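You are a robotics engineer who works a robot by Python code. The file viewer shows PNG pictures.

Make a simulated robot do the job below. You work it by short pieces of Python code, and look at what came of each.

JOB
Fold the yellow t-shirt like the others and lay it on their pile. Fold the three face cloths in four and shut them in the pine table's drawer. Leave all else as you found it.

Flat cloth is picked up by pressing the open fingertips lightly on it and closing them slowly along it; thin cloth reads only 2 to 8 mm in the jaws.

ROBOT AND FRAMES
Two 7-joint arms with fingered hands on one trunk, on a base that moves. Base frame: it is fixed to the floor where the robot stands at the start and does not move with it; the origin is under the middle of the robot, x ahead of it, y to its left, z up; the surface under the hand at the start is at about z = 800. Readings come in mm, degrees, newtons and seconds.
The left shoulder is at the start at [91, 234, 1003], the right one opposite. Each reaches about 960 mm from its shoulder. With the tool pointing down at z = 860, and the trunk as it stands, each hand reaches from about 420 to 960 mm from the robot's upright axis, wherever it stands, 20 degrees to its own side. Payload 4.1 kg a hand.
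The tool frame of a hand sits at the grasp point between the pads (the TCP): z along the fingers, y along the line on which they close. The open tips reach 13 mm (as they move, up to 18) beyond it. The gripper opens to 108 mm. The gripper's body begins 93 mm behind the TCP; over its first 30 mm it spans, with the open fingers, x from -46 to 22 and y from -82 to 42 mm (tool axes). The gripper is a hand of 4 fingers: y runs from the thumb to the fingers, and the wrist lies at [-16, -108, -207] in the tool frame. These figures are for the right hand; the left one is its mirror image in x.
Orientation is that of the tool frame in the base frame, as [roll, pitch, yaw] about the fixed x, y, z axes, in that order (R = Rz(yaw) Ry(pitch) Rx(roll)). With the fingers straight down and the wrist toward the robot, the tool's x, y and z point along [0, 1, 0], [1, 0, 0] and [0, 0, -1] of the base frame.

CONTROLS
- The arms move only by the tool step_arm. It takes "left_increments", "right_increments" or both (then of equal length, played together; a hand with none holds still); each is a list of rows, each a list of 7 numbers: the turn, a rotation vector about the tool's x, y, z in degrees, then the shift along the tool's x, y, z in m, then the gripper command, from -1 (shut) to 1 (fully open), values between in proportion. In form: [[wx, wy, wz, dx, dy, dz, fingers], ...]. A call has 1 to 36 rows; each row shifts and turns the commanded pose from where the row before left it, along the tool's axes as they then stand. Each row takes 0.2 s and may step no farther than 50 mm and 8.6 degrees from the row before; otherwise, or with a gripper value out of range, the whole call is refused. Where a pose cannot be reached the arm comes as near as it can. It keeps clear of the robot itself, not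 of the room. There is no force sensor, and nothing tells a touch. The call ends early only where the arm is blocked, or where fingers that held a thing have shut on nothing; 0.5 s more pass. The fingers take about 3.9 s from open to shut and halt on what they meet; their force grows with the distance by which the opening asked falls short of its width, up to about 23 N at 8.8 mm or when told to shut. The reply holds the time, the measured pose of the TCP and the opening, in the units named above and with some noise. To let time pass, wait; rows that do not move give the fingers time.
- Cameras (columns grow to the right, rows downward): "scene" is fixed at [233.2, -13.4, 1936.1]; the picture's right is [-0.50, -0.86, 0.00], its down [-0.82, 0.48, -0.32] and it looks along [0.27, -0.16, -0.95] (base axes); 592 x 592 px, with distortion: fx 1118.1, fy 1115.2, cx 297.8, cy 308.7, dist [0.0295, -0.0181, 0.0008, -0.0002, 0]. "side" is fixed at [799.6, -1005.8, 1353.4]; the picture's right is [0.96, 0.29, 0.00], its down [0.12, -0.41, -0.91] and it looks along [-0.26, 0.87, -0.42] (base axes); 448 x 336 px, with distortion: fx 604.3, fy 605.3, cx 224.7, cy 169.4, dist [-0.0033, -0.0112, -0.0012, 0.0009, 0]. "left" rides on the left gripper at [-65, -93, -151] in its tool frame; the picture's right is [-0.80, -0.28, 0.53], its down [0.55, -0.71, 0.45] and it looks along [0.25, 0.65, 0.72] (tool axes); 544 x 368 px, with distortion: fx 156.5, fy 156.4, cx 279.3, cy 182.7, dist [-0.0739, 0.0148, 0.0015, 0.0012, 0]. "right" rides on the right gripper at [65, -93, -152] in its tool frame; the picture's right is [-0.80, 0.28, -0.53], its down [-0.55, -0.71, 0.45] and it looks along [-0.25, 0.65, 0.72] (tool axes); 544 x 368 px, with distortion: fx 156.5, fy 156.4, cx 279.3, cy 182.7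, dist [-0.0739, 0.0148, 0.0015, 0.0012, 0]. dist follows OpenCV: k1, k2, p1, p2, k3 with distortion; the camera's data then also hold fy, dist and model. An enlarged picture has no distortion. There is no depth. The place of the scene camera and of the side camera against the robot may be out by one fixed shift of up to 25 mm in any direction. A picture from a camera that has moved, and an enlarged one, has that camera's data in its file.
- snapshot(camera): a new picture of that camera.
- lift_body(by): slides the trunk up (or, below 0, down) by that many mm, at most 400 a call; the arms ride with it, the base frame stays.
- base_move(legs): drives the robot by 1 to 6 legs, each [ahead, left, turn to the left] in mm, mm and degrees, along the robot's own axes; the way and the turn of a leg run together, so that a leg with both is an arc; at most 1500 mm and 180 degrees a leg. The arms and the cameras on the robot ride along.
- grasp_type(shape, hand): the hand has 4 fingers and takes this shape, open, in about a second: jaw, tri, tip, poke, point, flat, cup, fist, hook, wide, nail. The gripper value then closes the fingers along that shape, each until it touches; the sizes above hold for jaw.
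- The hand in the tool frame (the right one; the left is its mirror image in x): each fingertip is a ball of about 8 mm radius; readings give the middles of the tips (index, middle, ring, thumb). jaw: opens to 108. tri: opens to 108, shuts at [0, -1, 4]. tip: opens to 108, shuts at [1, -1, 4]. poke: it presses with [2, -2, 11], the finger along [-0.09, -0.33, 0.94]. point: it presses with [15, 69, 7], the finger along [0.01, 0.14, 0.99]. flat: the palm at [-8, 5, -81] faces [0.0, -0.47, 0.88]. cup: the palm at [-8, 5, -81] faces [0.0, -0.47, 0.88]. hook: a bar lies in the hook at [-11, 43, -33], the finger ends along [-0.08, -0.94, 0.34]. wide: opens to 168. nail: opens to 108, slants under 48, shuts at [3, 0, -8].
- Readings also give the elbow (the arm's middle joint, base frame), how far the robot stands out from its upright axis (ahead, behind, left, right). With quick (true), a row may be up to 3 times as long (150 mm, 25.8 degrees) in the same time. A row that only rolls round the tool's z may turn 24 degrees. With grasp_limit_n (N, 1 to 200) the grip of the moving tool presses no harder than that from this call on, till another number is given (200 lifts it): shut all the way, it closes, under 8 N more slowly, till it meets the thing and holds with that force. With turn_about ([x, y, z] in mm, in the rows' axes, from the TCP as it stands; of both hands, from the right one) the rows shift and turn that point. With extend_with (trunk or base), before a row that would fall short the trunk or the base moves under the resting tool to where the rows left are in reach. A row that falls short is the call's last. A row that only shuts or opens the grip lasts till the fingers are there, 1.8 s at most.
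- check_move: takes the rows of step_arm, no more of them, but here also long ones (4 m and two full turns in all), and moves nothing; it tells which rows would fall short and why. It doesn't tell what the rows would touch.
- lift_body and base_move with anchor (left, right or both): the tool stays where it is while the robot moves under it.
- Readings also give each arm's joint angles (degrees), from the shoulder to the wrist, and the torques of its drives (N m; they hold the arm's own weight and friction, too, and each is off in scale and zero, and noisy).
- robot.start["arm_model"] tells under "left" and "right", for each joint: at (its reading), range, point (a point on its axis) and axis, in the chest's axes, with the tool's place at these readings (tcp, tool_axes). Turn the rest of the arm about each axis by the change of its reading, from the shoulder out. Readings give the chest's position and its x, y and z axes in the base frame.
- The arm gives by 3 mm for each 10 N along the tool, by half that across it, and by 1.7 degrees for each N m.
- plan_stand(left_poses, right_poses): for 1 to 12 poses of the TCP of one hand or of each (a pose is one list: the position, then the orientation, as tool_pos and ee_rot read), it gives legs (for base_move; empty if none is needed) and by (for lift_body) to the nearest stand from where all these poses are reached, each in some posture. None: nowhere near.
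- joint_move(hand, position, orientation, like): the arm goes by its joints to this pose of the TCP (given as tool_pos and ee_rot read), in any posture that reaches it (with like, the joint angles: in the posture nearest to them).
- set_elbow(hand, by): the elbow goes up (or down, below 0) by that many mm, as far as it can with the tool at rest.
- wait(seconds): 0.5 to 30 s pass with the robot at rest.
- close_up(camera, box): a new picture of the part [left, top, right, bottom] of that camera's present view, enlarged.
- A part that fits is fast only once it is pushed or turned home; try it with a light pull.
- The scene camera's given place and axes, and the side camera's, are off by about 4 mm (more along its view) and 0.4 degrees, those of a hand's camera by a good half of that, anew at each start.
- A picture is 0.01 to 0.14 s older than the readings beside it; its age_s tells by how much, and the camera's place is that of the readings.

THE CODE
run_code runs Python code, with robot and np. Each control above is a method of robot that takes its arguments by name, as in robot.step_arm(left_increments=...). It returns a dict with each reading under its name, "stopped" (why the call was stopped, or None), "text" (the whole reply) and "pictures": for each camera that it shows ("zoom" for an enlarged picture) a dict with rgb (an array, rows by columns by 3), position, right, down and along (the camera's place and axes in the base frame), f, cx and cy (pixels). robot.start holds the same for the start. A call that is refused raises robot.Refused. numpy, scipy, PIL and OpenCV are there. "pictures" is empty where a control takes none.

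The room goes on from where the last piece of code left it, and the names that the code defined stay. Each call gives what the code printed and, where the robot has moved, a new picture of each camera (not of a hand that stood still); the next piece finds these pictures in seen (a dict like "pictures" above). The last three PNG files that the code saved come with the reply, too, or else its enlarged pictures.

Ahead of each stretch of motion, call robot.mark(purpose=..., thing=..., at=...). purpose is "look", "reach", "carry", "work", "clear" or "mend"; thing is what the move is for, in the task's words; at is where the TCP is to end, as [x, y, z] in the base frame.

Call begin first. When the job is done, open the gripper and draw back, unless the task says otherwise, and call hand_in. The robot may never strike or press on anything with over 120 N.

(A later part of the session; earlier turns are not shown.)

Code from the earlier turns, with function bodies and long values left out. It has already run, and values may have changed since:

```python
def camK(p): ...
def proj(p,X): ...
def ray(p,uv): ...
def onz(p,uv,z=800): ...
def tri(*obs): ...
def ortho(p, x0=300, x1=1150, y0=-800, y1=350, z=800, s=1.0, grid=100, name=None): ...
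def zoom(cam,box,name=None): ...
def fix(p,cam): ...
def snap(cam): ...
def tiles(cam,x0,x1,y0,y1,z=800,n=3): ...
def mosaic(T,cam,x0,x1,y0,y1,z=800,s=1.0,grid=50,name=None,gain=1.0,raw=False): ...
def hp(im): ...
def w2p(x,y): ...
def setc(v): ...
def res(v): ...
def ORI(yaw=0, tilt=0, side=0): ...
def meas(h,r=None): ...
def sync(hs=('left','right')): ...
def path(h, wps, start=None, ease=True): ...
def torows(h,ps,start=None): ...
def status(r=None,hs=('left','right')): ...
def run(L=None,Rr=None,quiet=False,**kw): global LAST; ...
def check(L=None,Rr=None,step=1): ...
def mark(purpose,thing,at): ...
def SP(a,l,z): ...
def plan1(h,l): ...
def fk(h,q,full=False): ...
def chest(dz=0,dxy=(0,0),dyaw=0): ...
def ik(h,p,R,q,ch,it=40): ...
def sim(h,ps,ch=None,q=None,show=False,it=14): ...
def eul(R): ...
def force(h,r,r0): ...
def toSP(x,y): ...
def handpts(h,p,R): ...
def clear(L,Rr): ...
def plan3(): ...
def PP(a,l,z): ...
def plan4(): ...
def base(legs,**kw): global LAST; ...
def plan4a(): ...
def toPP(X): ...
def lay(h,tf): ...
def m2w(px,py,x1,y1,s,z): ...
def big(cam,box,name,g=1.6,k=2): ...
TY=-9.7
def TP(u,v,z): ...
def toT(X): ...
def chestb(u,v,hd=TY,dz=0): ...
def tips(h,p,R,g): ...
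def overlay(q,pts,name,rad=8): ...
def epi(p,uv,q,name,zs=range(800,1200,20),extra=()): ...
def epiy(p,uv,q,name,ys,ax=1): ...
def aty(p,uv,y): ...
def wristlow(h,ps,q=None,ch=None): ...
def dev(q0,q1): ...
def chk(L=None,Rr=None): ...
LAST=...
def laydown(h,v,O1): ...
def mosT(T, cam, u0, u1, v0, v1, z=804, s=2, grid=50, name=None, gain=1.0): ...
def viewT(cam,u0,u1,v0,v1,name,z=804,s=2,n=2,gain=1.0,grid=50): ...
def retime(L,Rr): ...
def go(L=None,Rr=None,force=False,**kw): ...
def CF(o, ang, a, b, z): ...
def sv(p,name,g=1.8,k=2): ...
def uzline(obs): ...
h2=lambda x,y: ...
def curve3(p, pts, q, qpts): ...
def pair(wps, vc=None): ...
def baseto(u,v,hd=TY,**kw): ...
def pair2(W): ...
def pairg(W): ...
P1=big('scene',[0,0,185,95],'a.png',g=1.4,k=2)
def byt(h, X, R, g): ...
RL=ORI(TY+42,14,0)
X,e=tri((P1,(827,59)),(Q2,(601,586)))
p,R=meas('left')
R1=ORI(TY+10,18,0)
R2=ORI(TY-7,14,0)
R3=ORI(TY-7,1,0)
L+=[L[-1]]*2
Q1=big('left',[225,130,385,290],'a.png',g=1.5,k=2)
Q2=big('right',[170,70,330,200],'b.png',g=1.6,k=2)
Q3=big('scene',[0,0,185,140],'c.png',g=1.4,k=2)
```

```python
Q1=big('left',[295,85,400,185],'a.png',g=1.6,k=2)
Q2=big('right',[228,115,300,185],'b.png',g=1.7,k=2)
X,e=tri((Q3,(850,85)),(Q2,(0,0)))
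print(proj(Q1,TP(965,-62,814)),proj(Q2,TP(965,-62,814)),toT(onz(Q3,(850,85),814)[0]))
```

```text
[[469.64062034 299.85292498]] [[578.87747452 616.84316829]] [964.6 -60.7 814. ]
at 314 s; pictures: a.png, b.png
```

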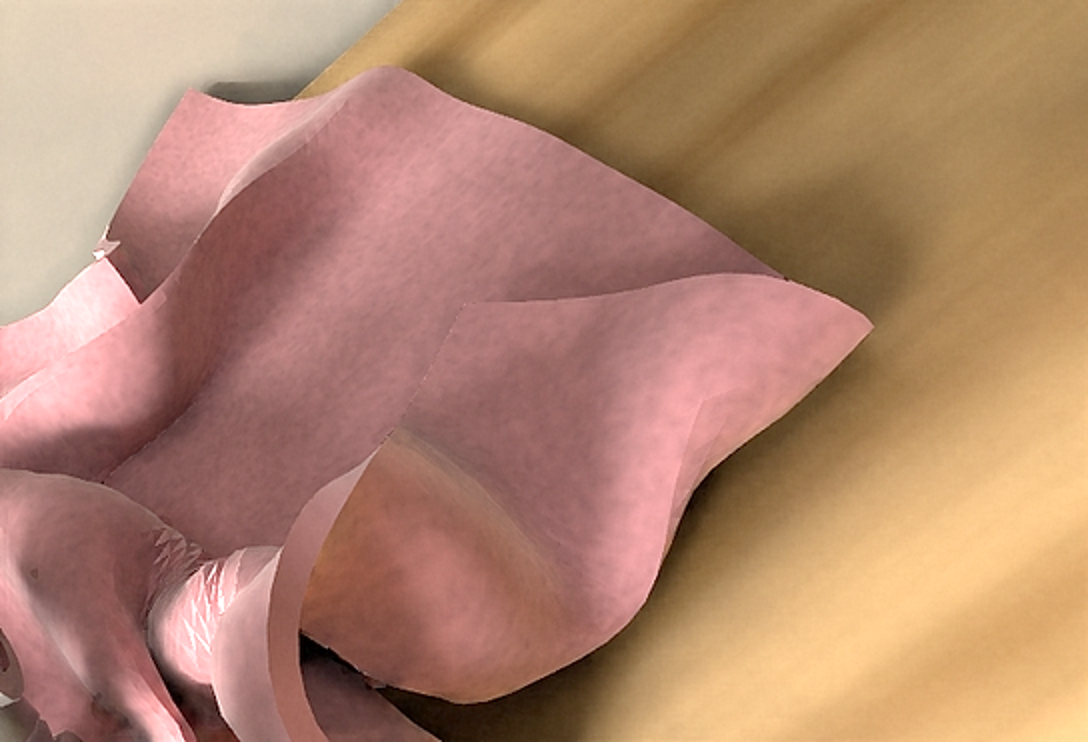

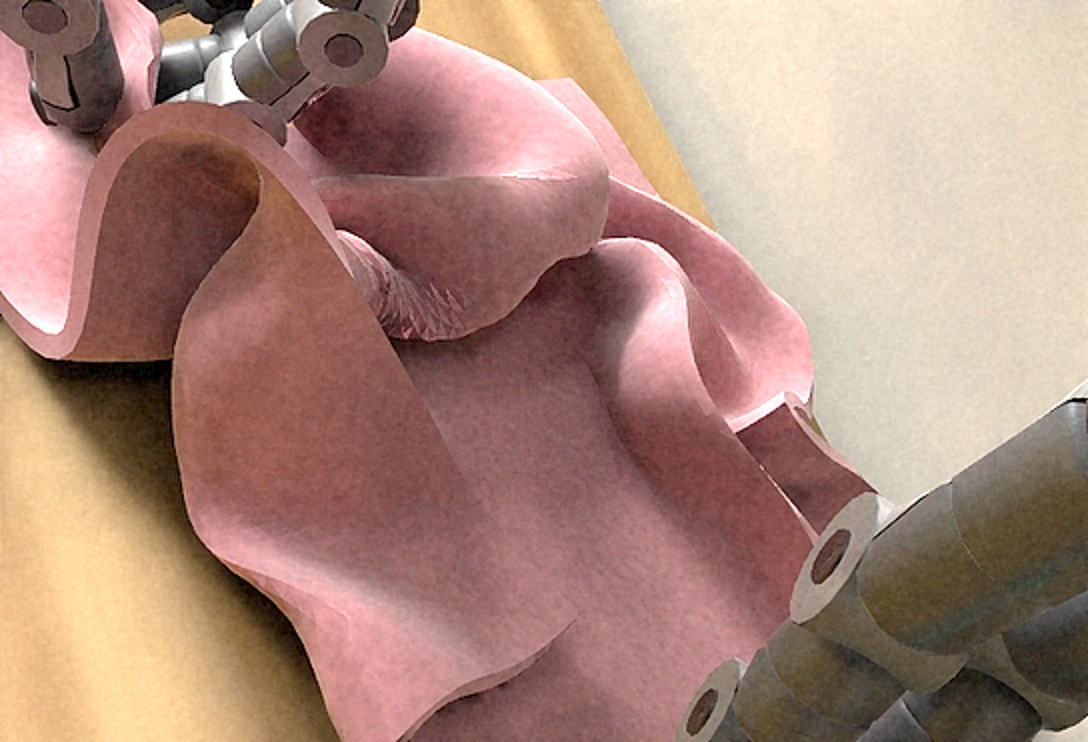

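```python
X,e=tri((Q3,(850,85)),(Q2,(578,617)),(Q1,(464,303)));print('tip',toT(X),e)
eQ2=[(578,617),(520,545),(475,490),(430,410),(385,335),(345,265),(300,200),(260,150)]
print('near edge');_=curve3(Q3,[(820,113),(790,142),(760,172),(730,203),(690,265),(640,315)],Q2,eQ2)
print('right edge');_=curve3(Q3,[(900,122),(960,165),(1020,215),(1075,272)],Q2,[(578,617),(530,660),(480,678),(440,703),(400,742)])
X,e=tri((Q3,(505,250)),(Q2,(440,335)));print('centre pleat',toT(X),e)
```

```text
tip [965.7 -61.2 813.1] [0.5, 0.3, 0.4]
near edge
(820, 113) [960.1 -53.8 815.5] 0.0
(790, 142) [954.9 -46.9 817.6] 0.0
(760, 172) [949.1 -39.9 820.3] 0.0
(730, 203) [940.1 -32.7 827.6] 0.0
(690, 265) [915.8 -21.5 850.5] 0.0
(640, 315) [902.6 -10.3 861. ] 0.0
right edge
(900, 122) [955.7 -66.9 811.7] 0.0
(960, 165) [940.6 -73.8 816.4] 0.0
(1020, 215) [924.6 -80.2 820.3] 0.0
(1075, 272) [913.4 -86.  815.5] 0.2
centre pleat [955.9   6.3 816. ] [2.7, 2.7]
at 314 s; pictures: none, as the robot has not moved
```

```python
L=path('left',[(7,TP(900,118,845),ORI(TY-18,0,-4),0)])
Rr=path('right',[(7,TP(918,-52,888),ORI(TY+50,-2),32)])
mark('reach','pink face cloth',Rr[-1][0])
go(L,Rr)
Q1=big('left',[280,80,420,200],'a.png',g=1.6,k=2)
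Q2=big('right',[190,130,330,260],'b.png',g=1.7,k=2)
Q3=big('scene',[0,0,185,140],'c.png',g=1.4,k=2)
```

```text
clear 102 every row is in reach
left 0.0 [ 62.  25. -80.  68.  33. -51.  56.] [ 63.  35. -79.  77.  45. -42.  70.]
right 0.0 [ 62.  32. -75.  66.  77. -43.  -4.] [ 71.  49. -73.  83.  83. -34.   2.]
left pos [906.  -35.5 846.2] err [-1.  -0.2  1.2] roterr [-0.1 -0.2  0.1] gap 7.1 q [63.0, 36.4, -79.9, 79.0, 44.1, -42.8, 57.5] elb [611.0, 303.0, 1138.0]
right pos [ 896.3 -205.6  889.1] err [0.2 0.3 1.1] roterr [ 0.2 -0.1 -0. ] gap 31.2 q [70.8, 32.9, -75.7, 67.8, 82.3, -42.5, -2.7] elb [512.0, -407.0, 1179.0]
t 317.0 stopped None
at 317 s; pictures: scene, right, left, side, a.png, b.png, c.png
```

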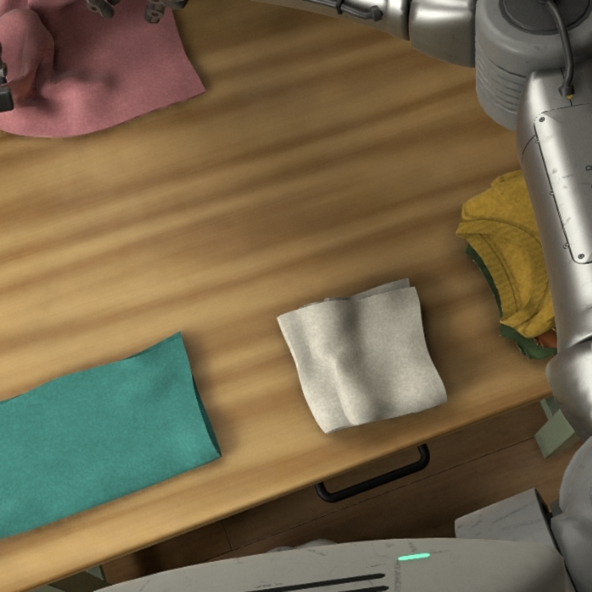

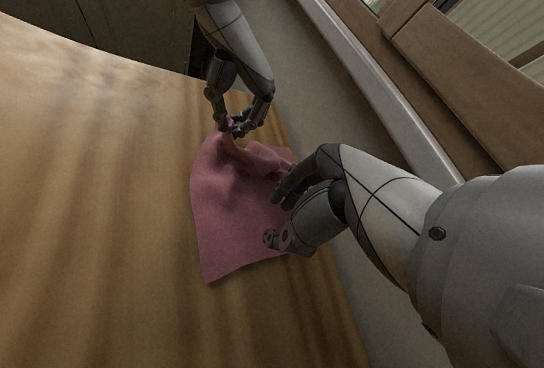

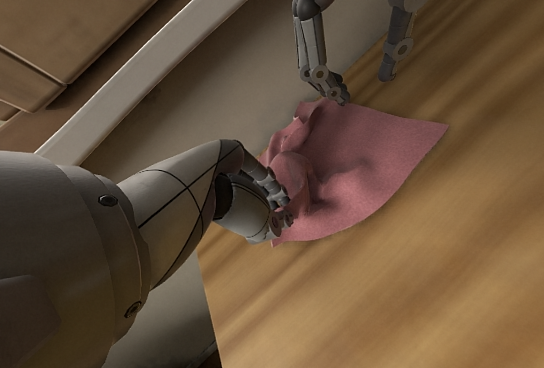

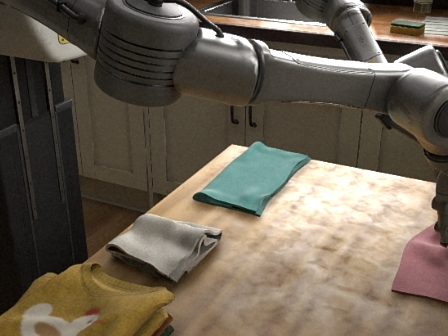

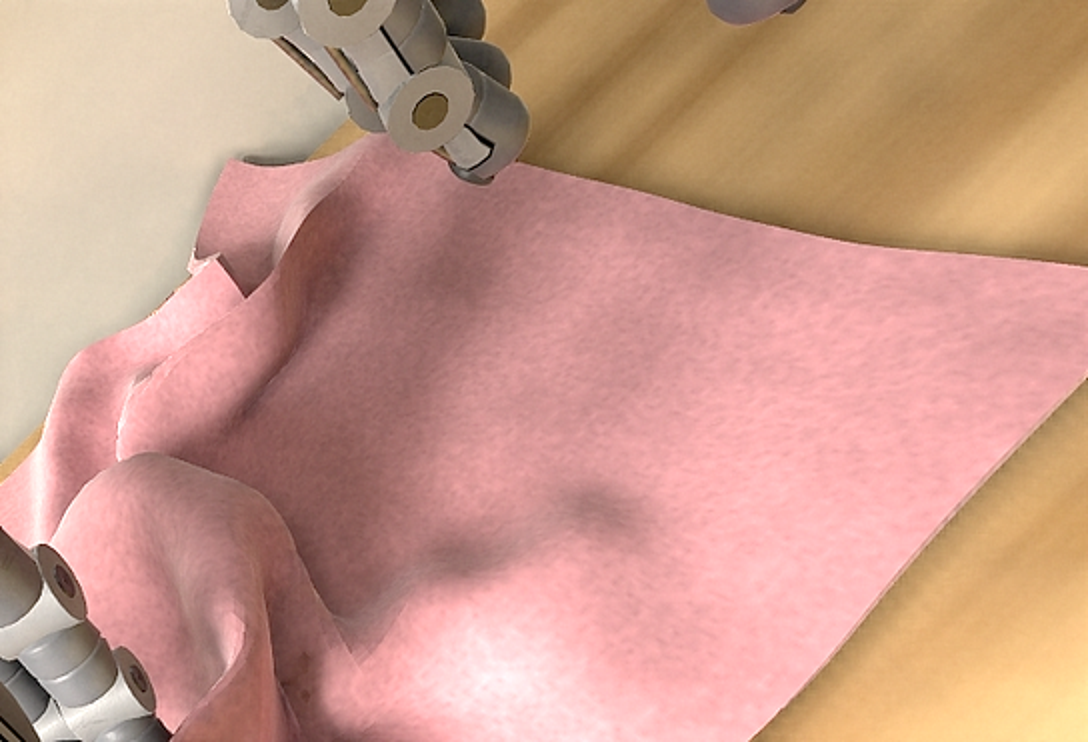

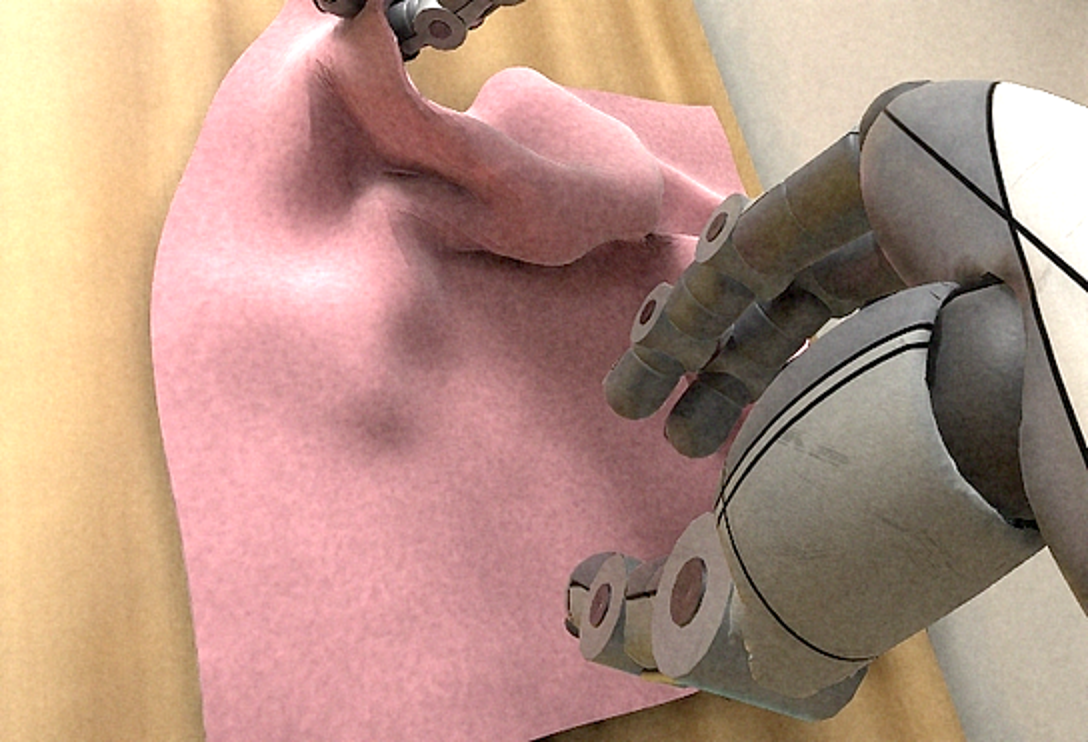

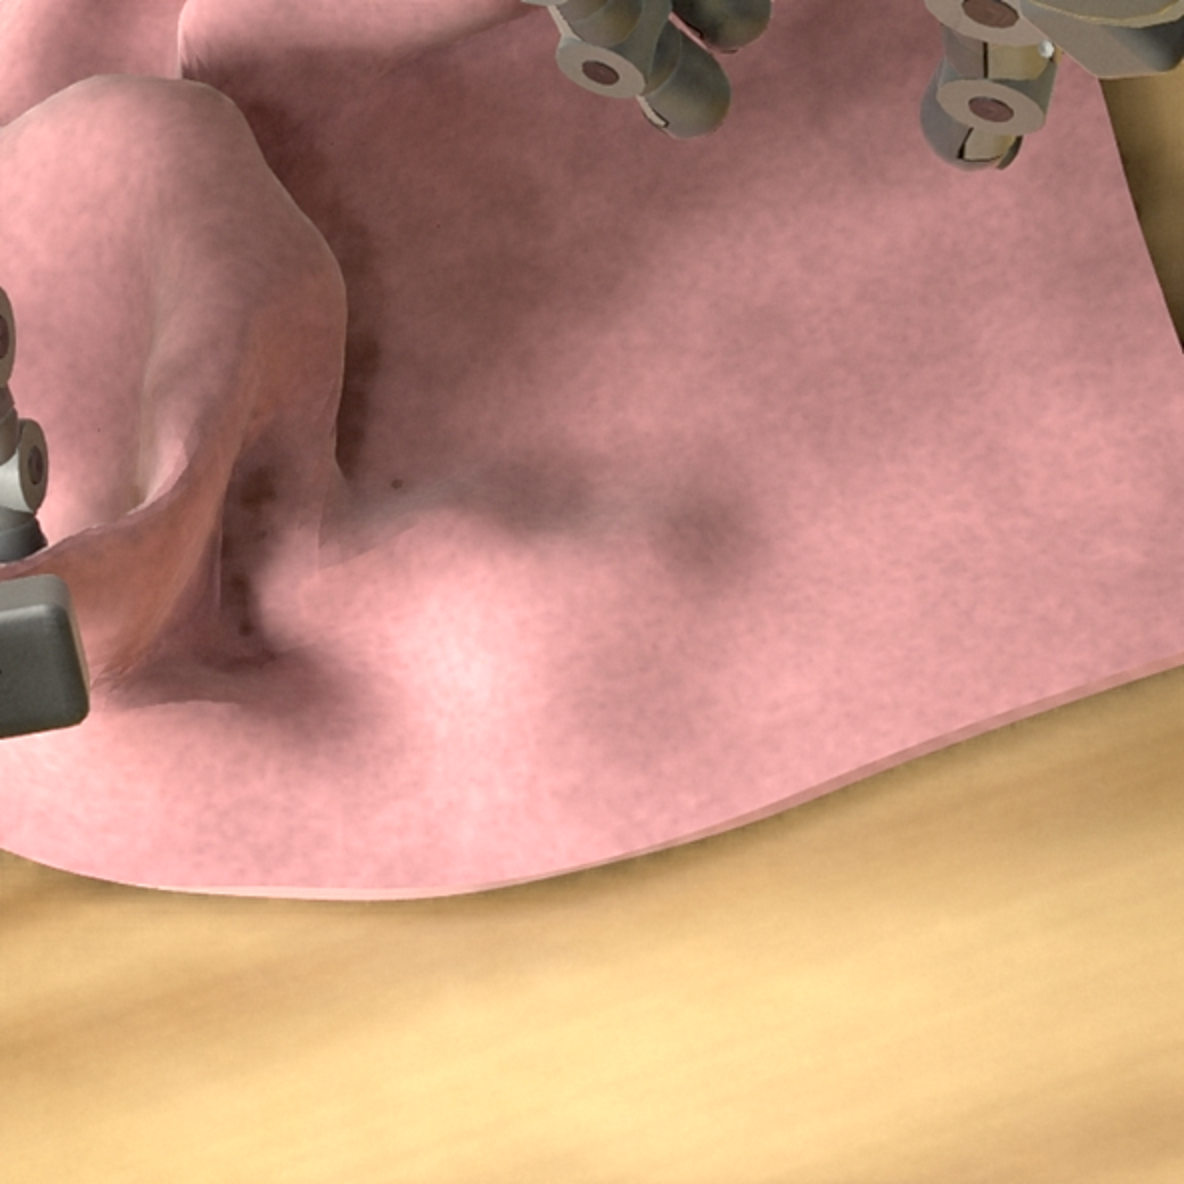

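```python
T=viewT('scene',790,1000,-160,110,'a.png',s=3,n=1)
sc=fix(snap('scene'),'scene')
for uv in [(205,91),(188,56),(178,20),(160,107),(110,128)]: print(uv,toT(onz(sc,uv,804)[0]))
```

```text
(205, 91) [ 843.3 -105.   804. ]
(188, 56) [ 892.5 -101.7  804. ]
(178, 20) [ 941.1 -106.1  804. ]
(160, 107) [841.9 -51.2 804. ]
(110, 128) [836.4   9.2 804. ]
at 317 s; pictures: a.png
```

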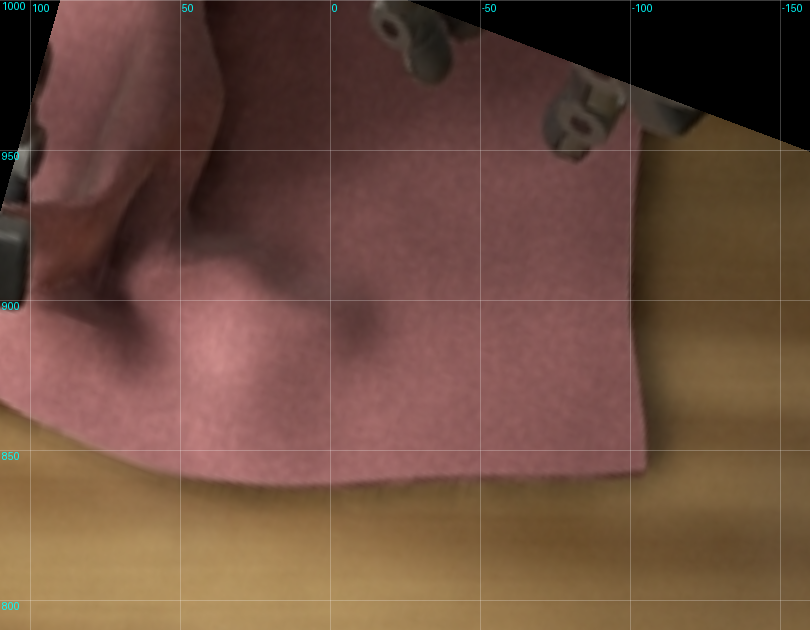

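```python
Rg=ORI(TY+5,2,0)
Rr=path('right',[(7,TP(884,-80,835),ORI(TY+8,2),46),(3,TP(883,-81.5,812),Rg,46)])
Rr+=path('right',[(12,None,None,0)],start=list(Rr[-1]));Rr+=[Rr[-1]]*2
mark('reach','pink face cloth',Rr[-1][0])
go(None,Rr)
print(LAST['right_fingertips'])
Q1=big('left',[340,70,460,190],'a.png',g=1.6,k=2)
Q2=big('right',[190,150,330,270],'b.png',g=1.7,k=2)
```

```text
clear 87 every row is in reach
right 0.0 [ 56.  33. -80.  68.  27. -54.   1.] [ 70.  36. -76.  82.  80. -40.  72.]
right pos [ 855.6 -228.6  814.3] err [-1.   0.5  2.3] roterr [-0.  -0.2 -0. ] gap 8.0 q [54.8, 32.6, -74.0, 80.0, 26.1, -54.9, 70.8] elb [460.0, -426.0, 1084.0]
t 323.4 stopped None
[[9.2, 12.1, 4.1], [-10.7, 11.0, 3.4], [-26.5, 6.8, -0.8], [1.9, -3.0, 1.3]]
at 323 s; pictures: scene, right, side, a.png, b.png
```

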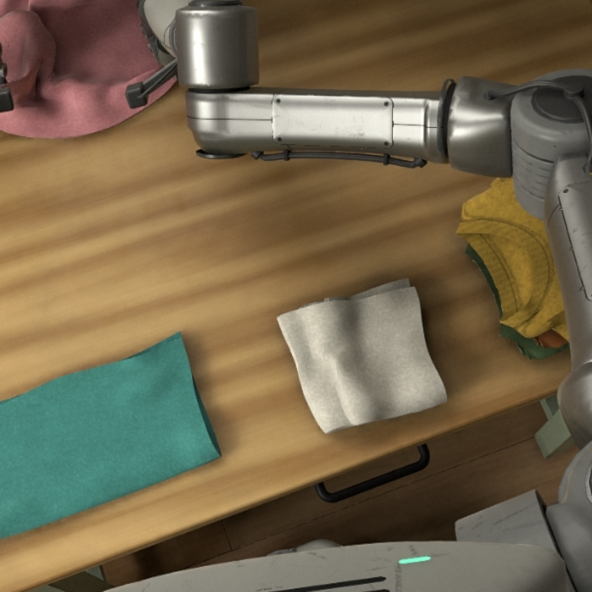

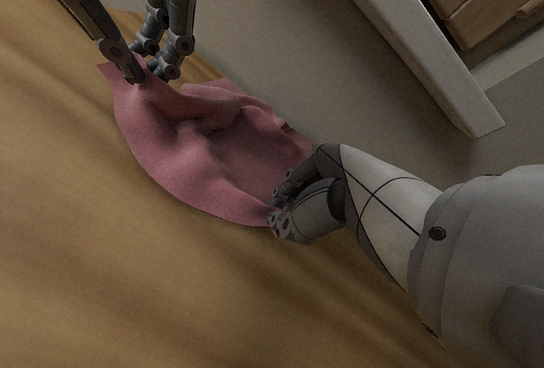

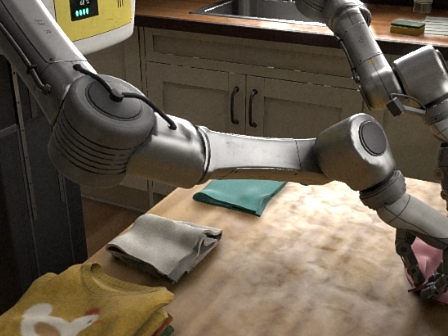

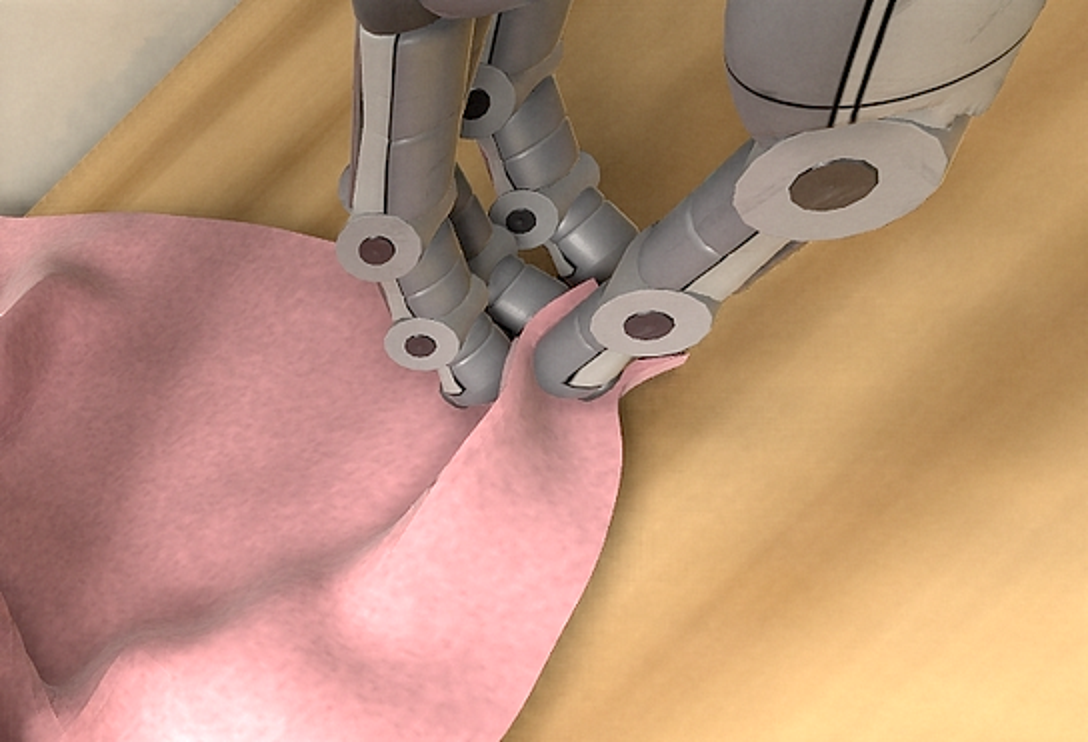

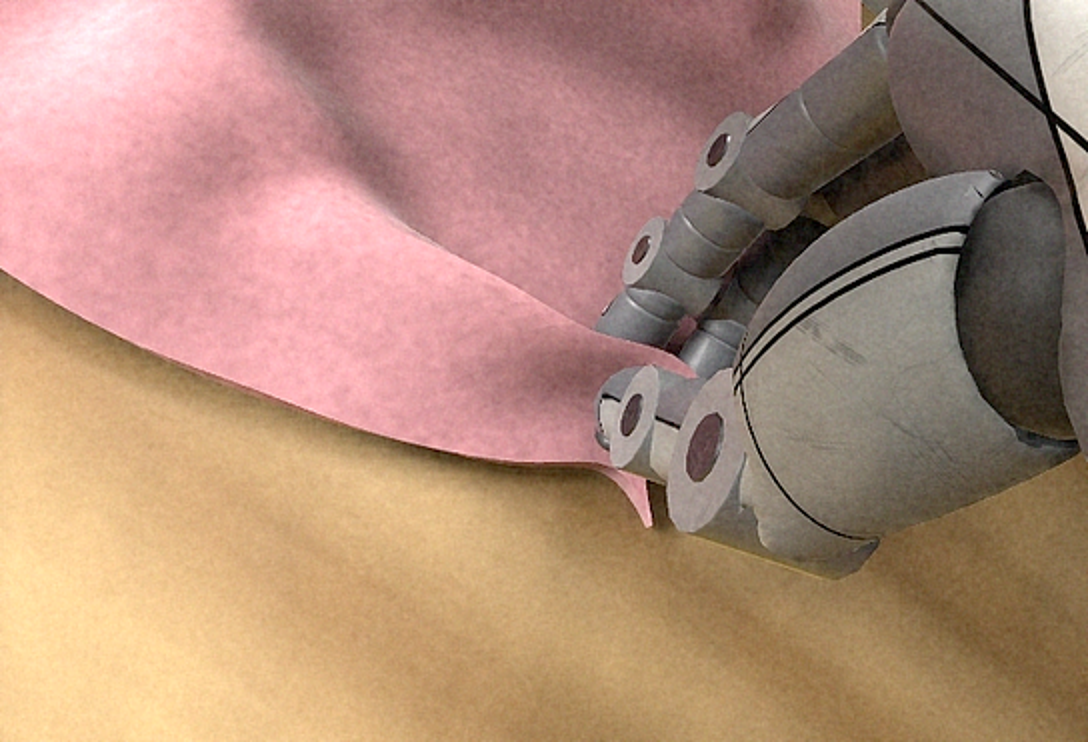

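```python
L,Rr=pair([(4,880,25,880,206,14,0,3),(6,820,80,985,212,16,-4,5),(6,750,148,1085,216,16,-5,6)])
mark('carry','pink face cloth',L[-1][0])
go(L,Rr)
print(LAST['left_fingertips'],LAST['right_fingertips'])
S3=big('side',[260,30,420,260],'c.png',g=1.2,k=2)
```

```text
clear 89 every row is in reach
left 0.0 [ 63.  36. -80.  78.  42. -60.  57.] [ 72.  75. -69. 123.  70. -43.  64.]
right 0.0 [ 56.  33. -74.  79.  28. -80.  58.] [ 77.  42. -66. 114.  58. -52.  76.]
left pos [ 781.6  126.7 1086. ] err [-0.8  0.7  1. ] roterr [-0.1 -0.2 -0.2] gap 6.8 q [71.6, 75.3, -68.6, 123.7, 69.4, -60.1, 57.2] elb [530.0, 492.0, 1306.0]
right pos [ 746.1  -85.6 1085.3] err [0.1 1.3 0.3] roterr [-0.2 -0.2 -0.2] gap 1.6 q [77.1, 39.9, -66.3, 115.1, 57.0, -80.5, 76.7] elb [507.0, -437.0, 1244.0]
t 327.9 stopped None
[[-8.0, 12.7, 4.4], [8.9, 13.2, 4.8], [27.1, 5.8, 0.0], [-1.3, -4.6, 1.3]] [[8.3, 12.0, 4.8], [-10.0, 8.6, 3.5], [-27.3, 3.0, 0.8], [1.9, -3.0, 1.3]]
at 328 s; pictures: scene, right, left, side, c.png
```

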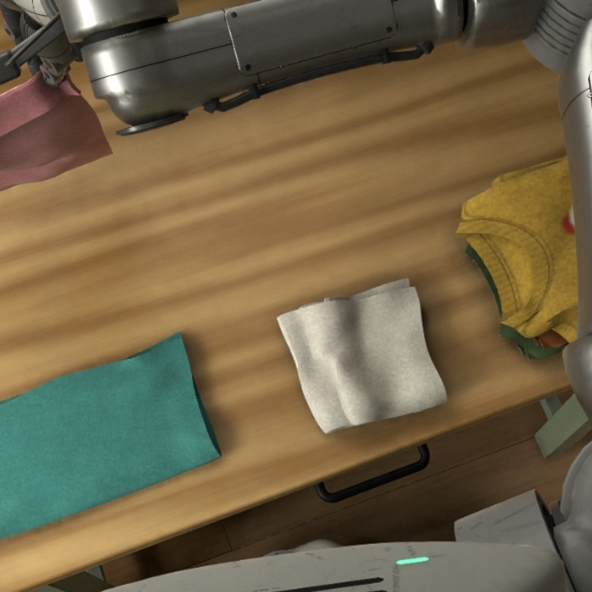

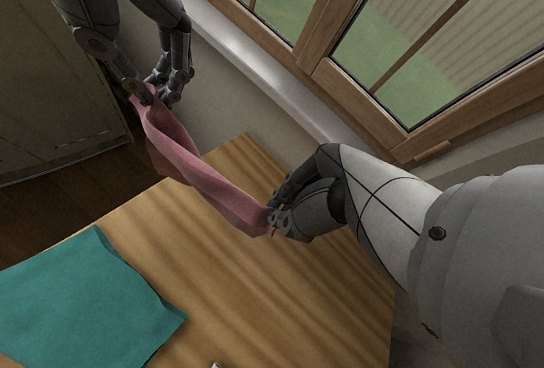

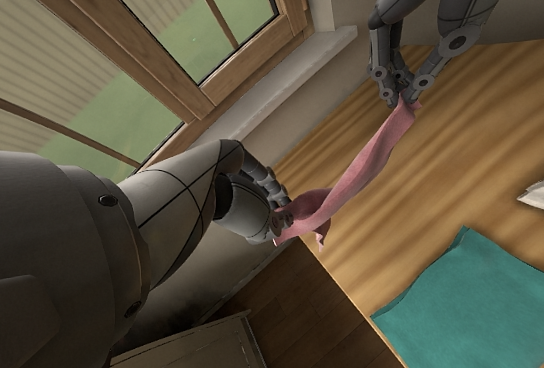

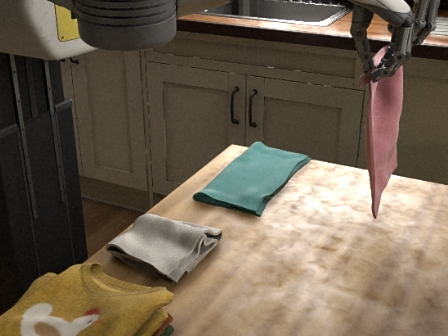

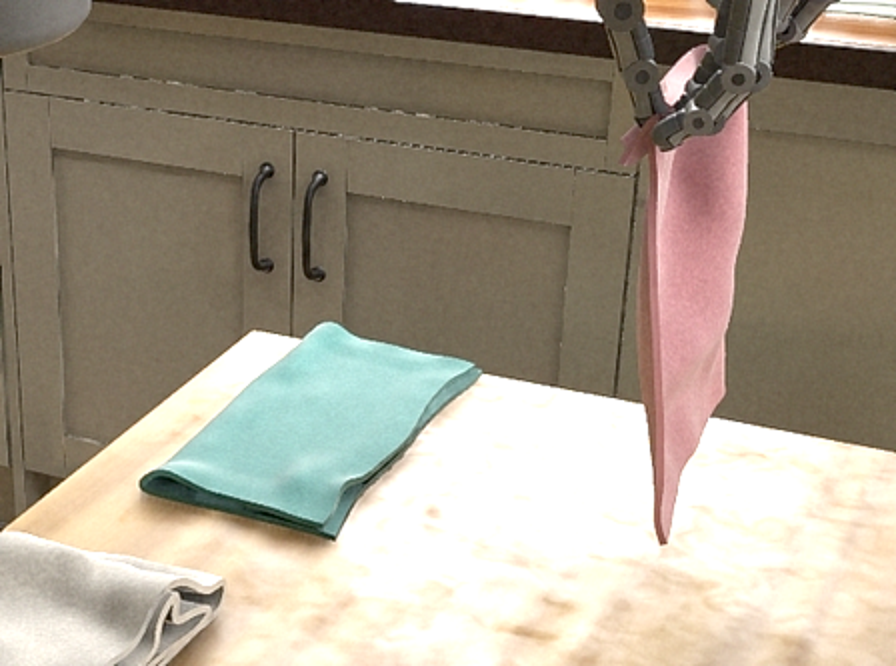

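```python
Q1=big('left',[255,170,375,270],'a.png',g=1.5,k=2)
Q2=big('right',[110,70,290,250],'b.png',g=1.6,k=2)
sc=fix(snap('scene'),'scene');sd=fix(snap('side'),'side');pl=fix(snap('left'),'left');pr=fix(snap('right'),'right')
X2,e=tri((sc,(112,153)),(sd,(375,217)));print('right bottom',toT(X2),e)
X1,e=tri((pl,(320,253)),(pr,(160,176)));print('left bottom',toT(X1),e)
```

```text
right bottom [783.1  16.9 850. ] [1.1, 1.1]
left bottom [731.9 276.5 864.6] [1.1, 1.1]
at 332 s; pictures: a.png, b.png
```

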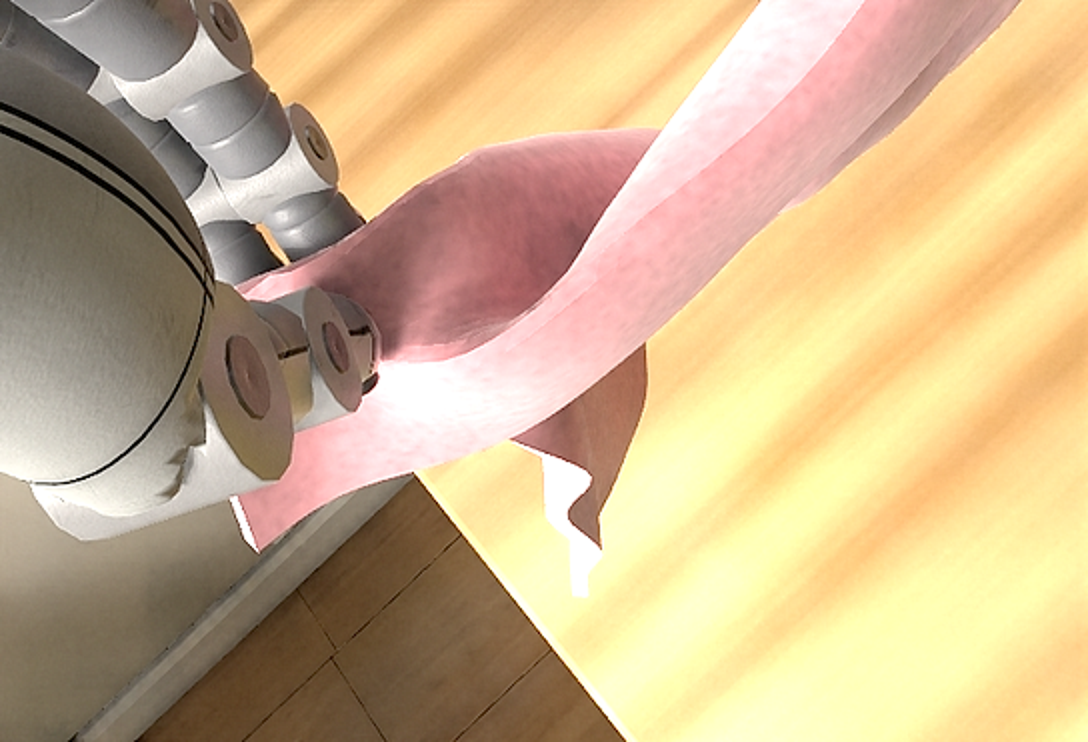

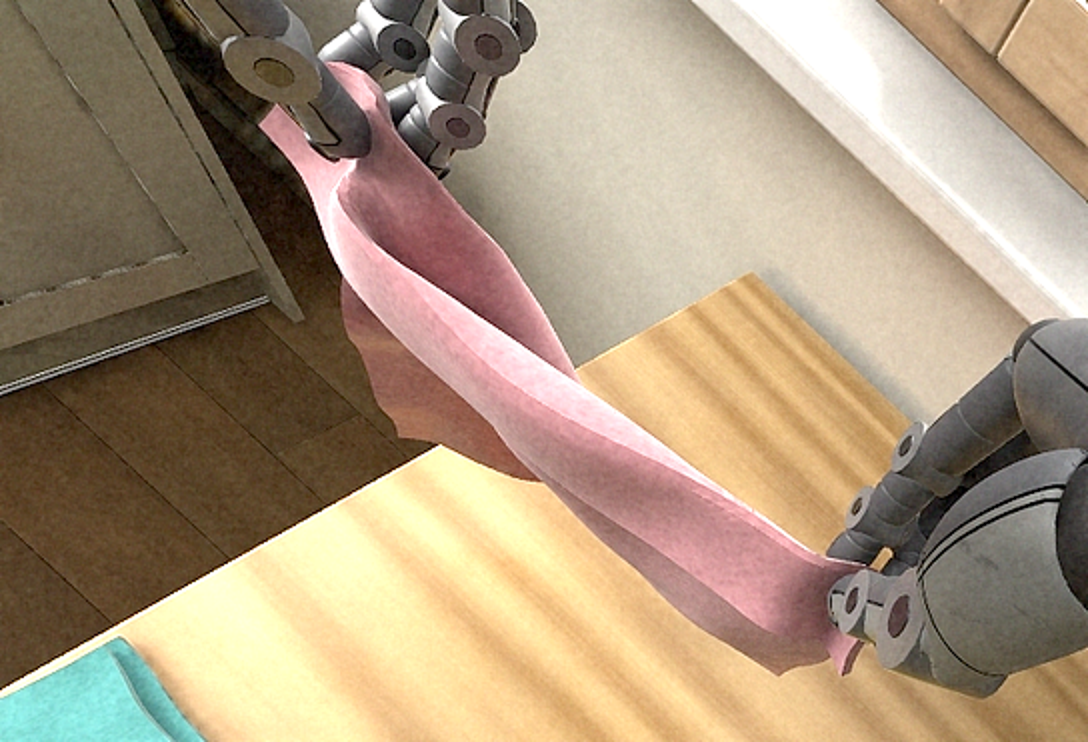

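```python
def pair3(W):
    L=path('left',[(n,TP(u+sk/2,vc+sp/2,z-dz/2),ORI(TY-hd,tl,-sd),0) for n,u,vc,z,sp,hd,tl,sd,sk,dz in W])
    Rr=path('right',[(n,TP(u-sk/2,vc-sp/2,z+dz/2),ORI(TY+hd,tl,sd),0) for n,u,vc,z,sp,hd,tl,sd,sk,dz in W])
    return L,Rr
L,Rr=pair3([(3,782,150,1042,220,14,-3,5,6,14),(5,680,152,990,222,14,2,5,6,14),(4,618,152,932,224,14,2,4,2,14),(3,588,152,885,224,14,0,4,0,14)])
mark('work','pink face cloth',L[-1][0])
go(L,Rr)
T=viewT('scene',540,860,-60,330,'a.png')
S3=big('side',[240,80,420,260],'b.png',g=1.0,k=2)
```

```text
clear 122 every row is in reach
left 0.0 [ 34.  70. -76. 117.  10. -60.  57.] [ 71.  78. -69. 140.  68. -54.  82.]
right 0.0 [ 54.  35. -88. 109.  15. -89.  75.] [ 76.  40. -67. 133.  56. -77.  96.]
left pos [622.7 161.2 878.8] err [-1.4  0.   0.8] roterr [-0.1  0.  -0.1] gap 6.6 q [33.1, 75.1, -75.5, 139.1, 10.6, -56.5, 82.0] elb [442.0, 548.0, 1170.0]
right pos [586.6 -59.5 892.3] err [0.3 0.1 0.3] roterr [-0.1 -0.2 -0.1] gap 1.4 q [55.0, 34.5, -88.0, 132.0, 15.4, -89.0, 96.9] elb [453.0, -437.0, 1084.0]
t 336.4 stopped None
at 337 s; pictures: scene, right, left, side, a.png, b.png
```

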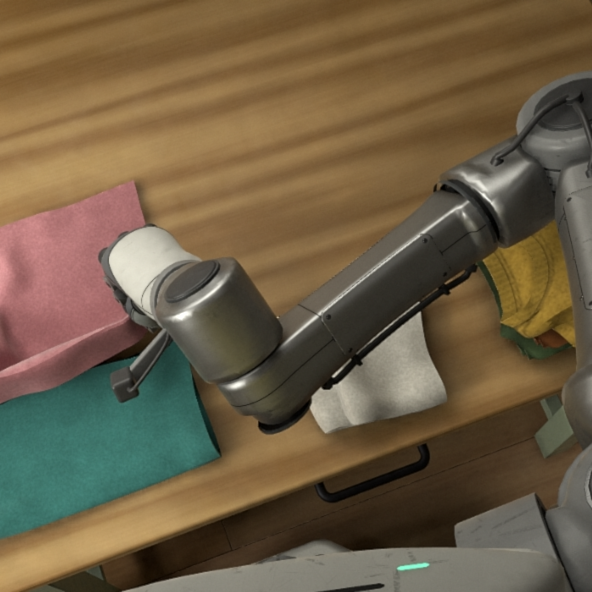

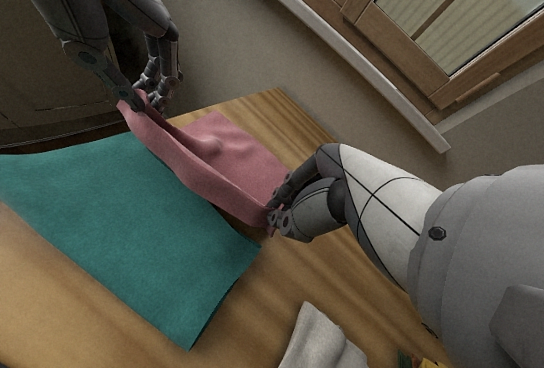

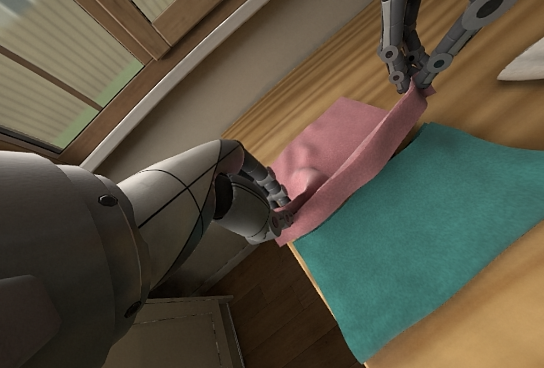

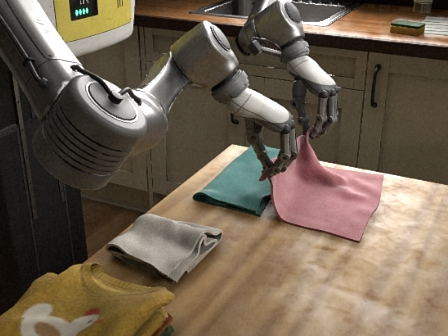

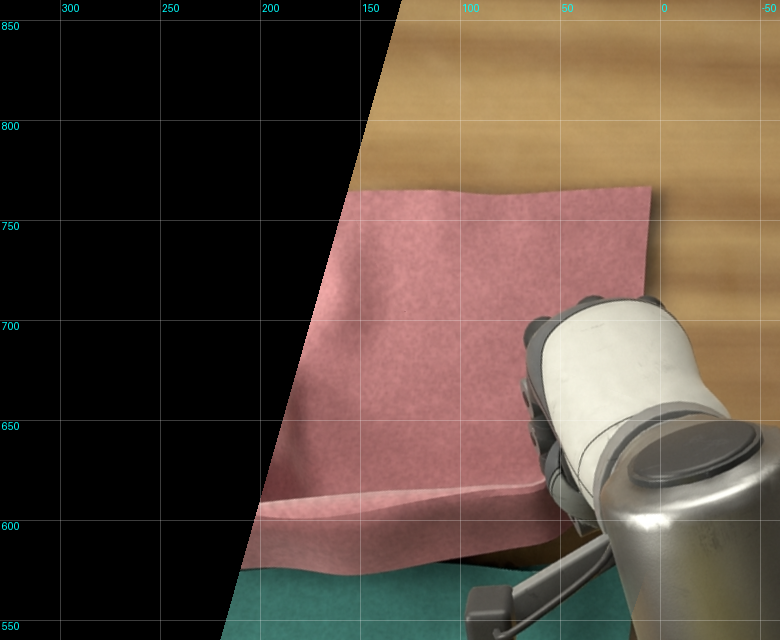

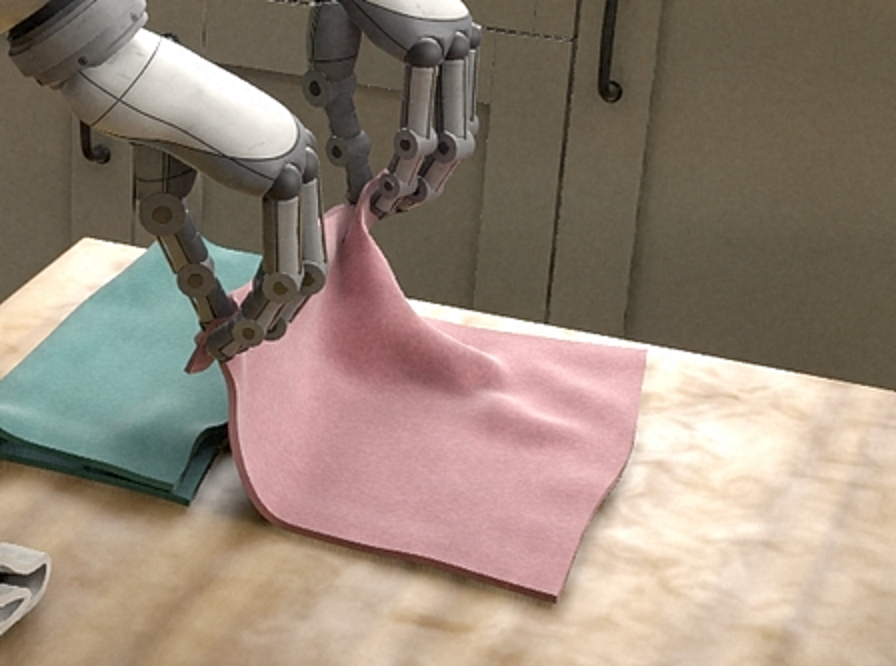

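```python
pr=fix(snap('right'),'right')
X,e=tri((S3,(646,350)),(pr,(217,111)));print(toT(X),e)
print(toT(onz(S3,(646,350),804)[0]),toT(onz(S3,(440,322),804)[0]))
Q2=big('right',[100,70,300,230],'b.png',g=1.5,k=2)
Q1=big('left',[250,70,450,260],'a.png',g=1.4,k=2)
```

```text
[744.1 272.2 808.2] [0.5, 0.5]
[742.6 282.2 804. ] [629.3 267.2 804. ]
at 341 s; pictures: b.png, a.png
```

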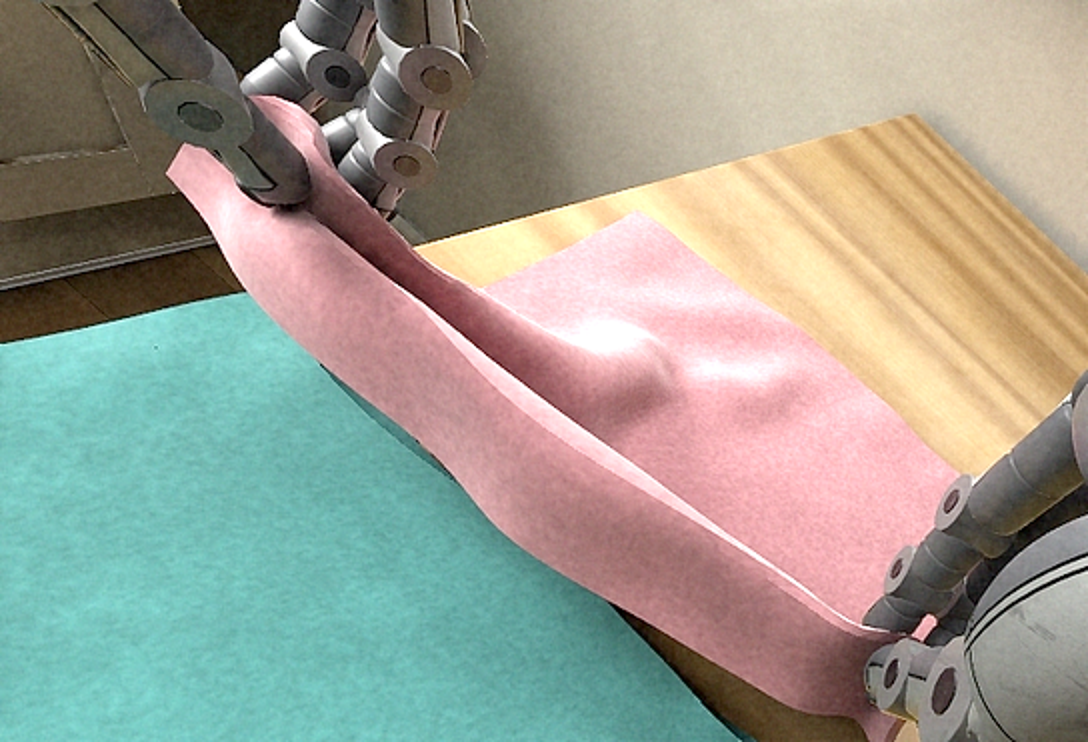

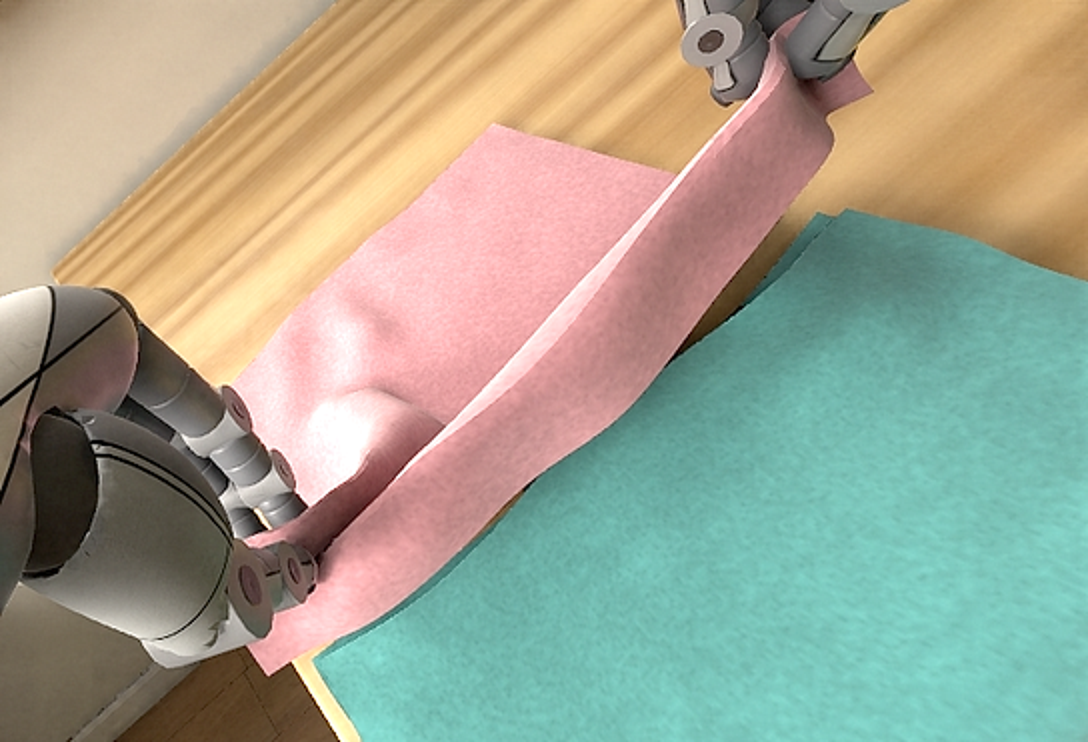

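```python
L=path('left',[(3,TP(612,262,874),ORI(TY-12,-8,-3),0),(4,TP(655,260,856),ORI(TY-10,-20,-2),0),(3,TP(678,258,834),ORI(TY-10,-26,-2),0)])
Rr=path('right',[(3,TP(617,37,888),ORI(TY+12,-8,3),0),(4,TP(672,33,864),ORI(TY+10,-20,2),0),(3,TP(700,31,834),ORI(TY+8,-26,2),0)])
mark('work','pink face cloth',Rr[-1][0])
go(L,Rr)
T=viewT('scene',540,860,-60,330,'a.png')
S3=big('side',[250,120,410,260],'b.png',g=1.0,k=2)
Q2=big('right',[60,60,320,300],'c.png',g=1.5,k=2)
```

```text
clear 77 every row is in reach
left 0.0 [ 35.  59. -80. 113.  14. -64.  63.] [ 56.  74. -76. 138.  59. -57.  81.]
right 0.0 [ 56.  29. -87.  98.  19. -88.  77.] [ 63.  35. -79. 131.  56. -76.  96.]
left pos [710.1 139.3 834.8] err [-1.7 -0.8  0.8] roterr [0.  0.1 0. ] gap 4.0 q [55.8, 60.1, -80.0, 114.3, 58.4, -64.6, 63.6] elb [554.0, 452.0, 1177.0]
right pos [694.9 -86.3 834.5] err [-0.3  1.1  0.5] roterr [-0.4  0.1 -0.2] gap 1.4 q [63.0, 28.6, -78.9, 98.7, 55.9, -77.6, 77.7] elb [497.0, -393.0, 1119.0]
t 343.5 stopped None
at 343 s; pictures: scene, right, left, side, a.png, b.png, c.png
```

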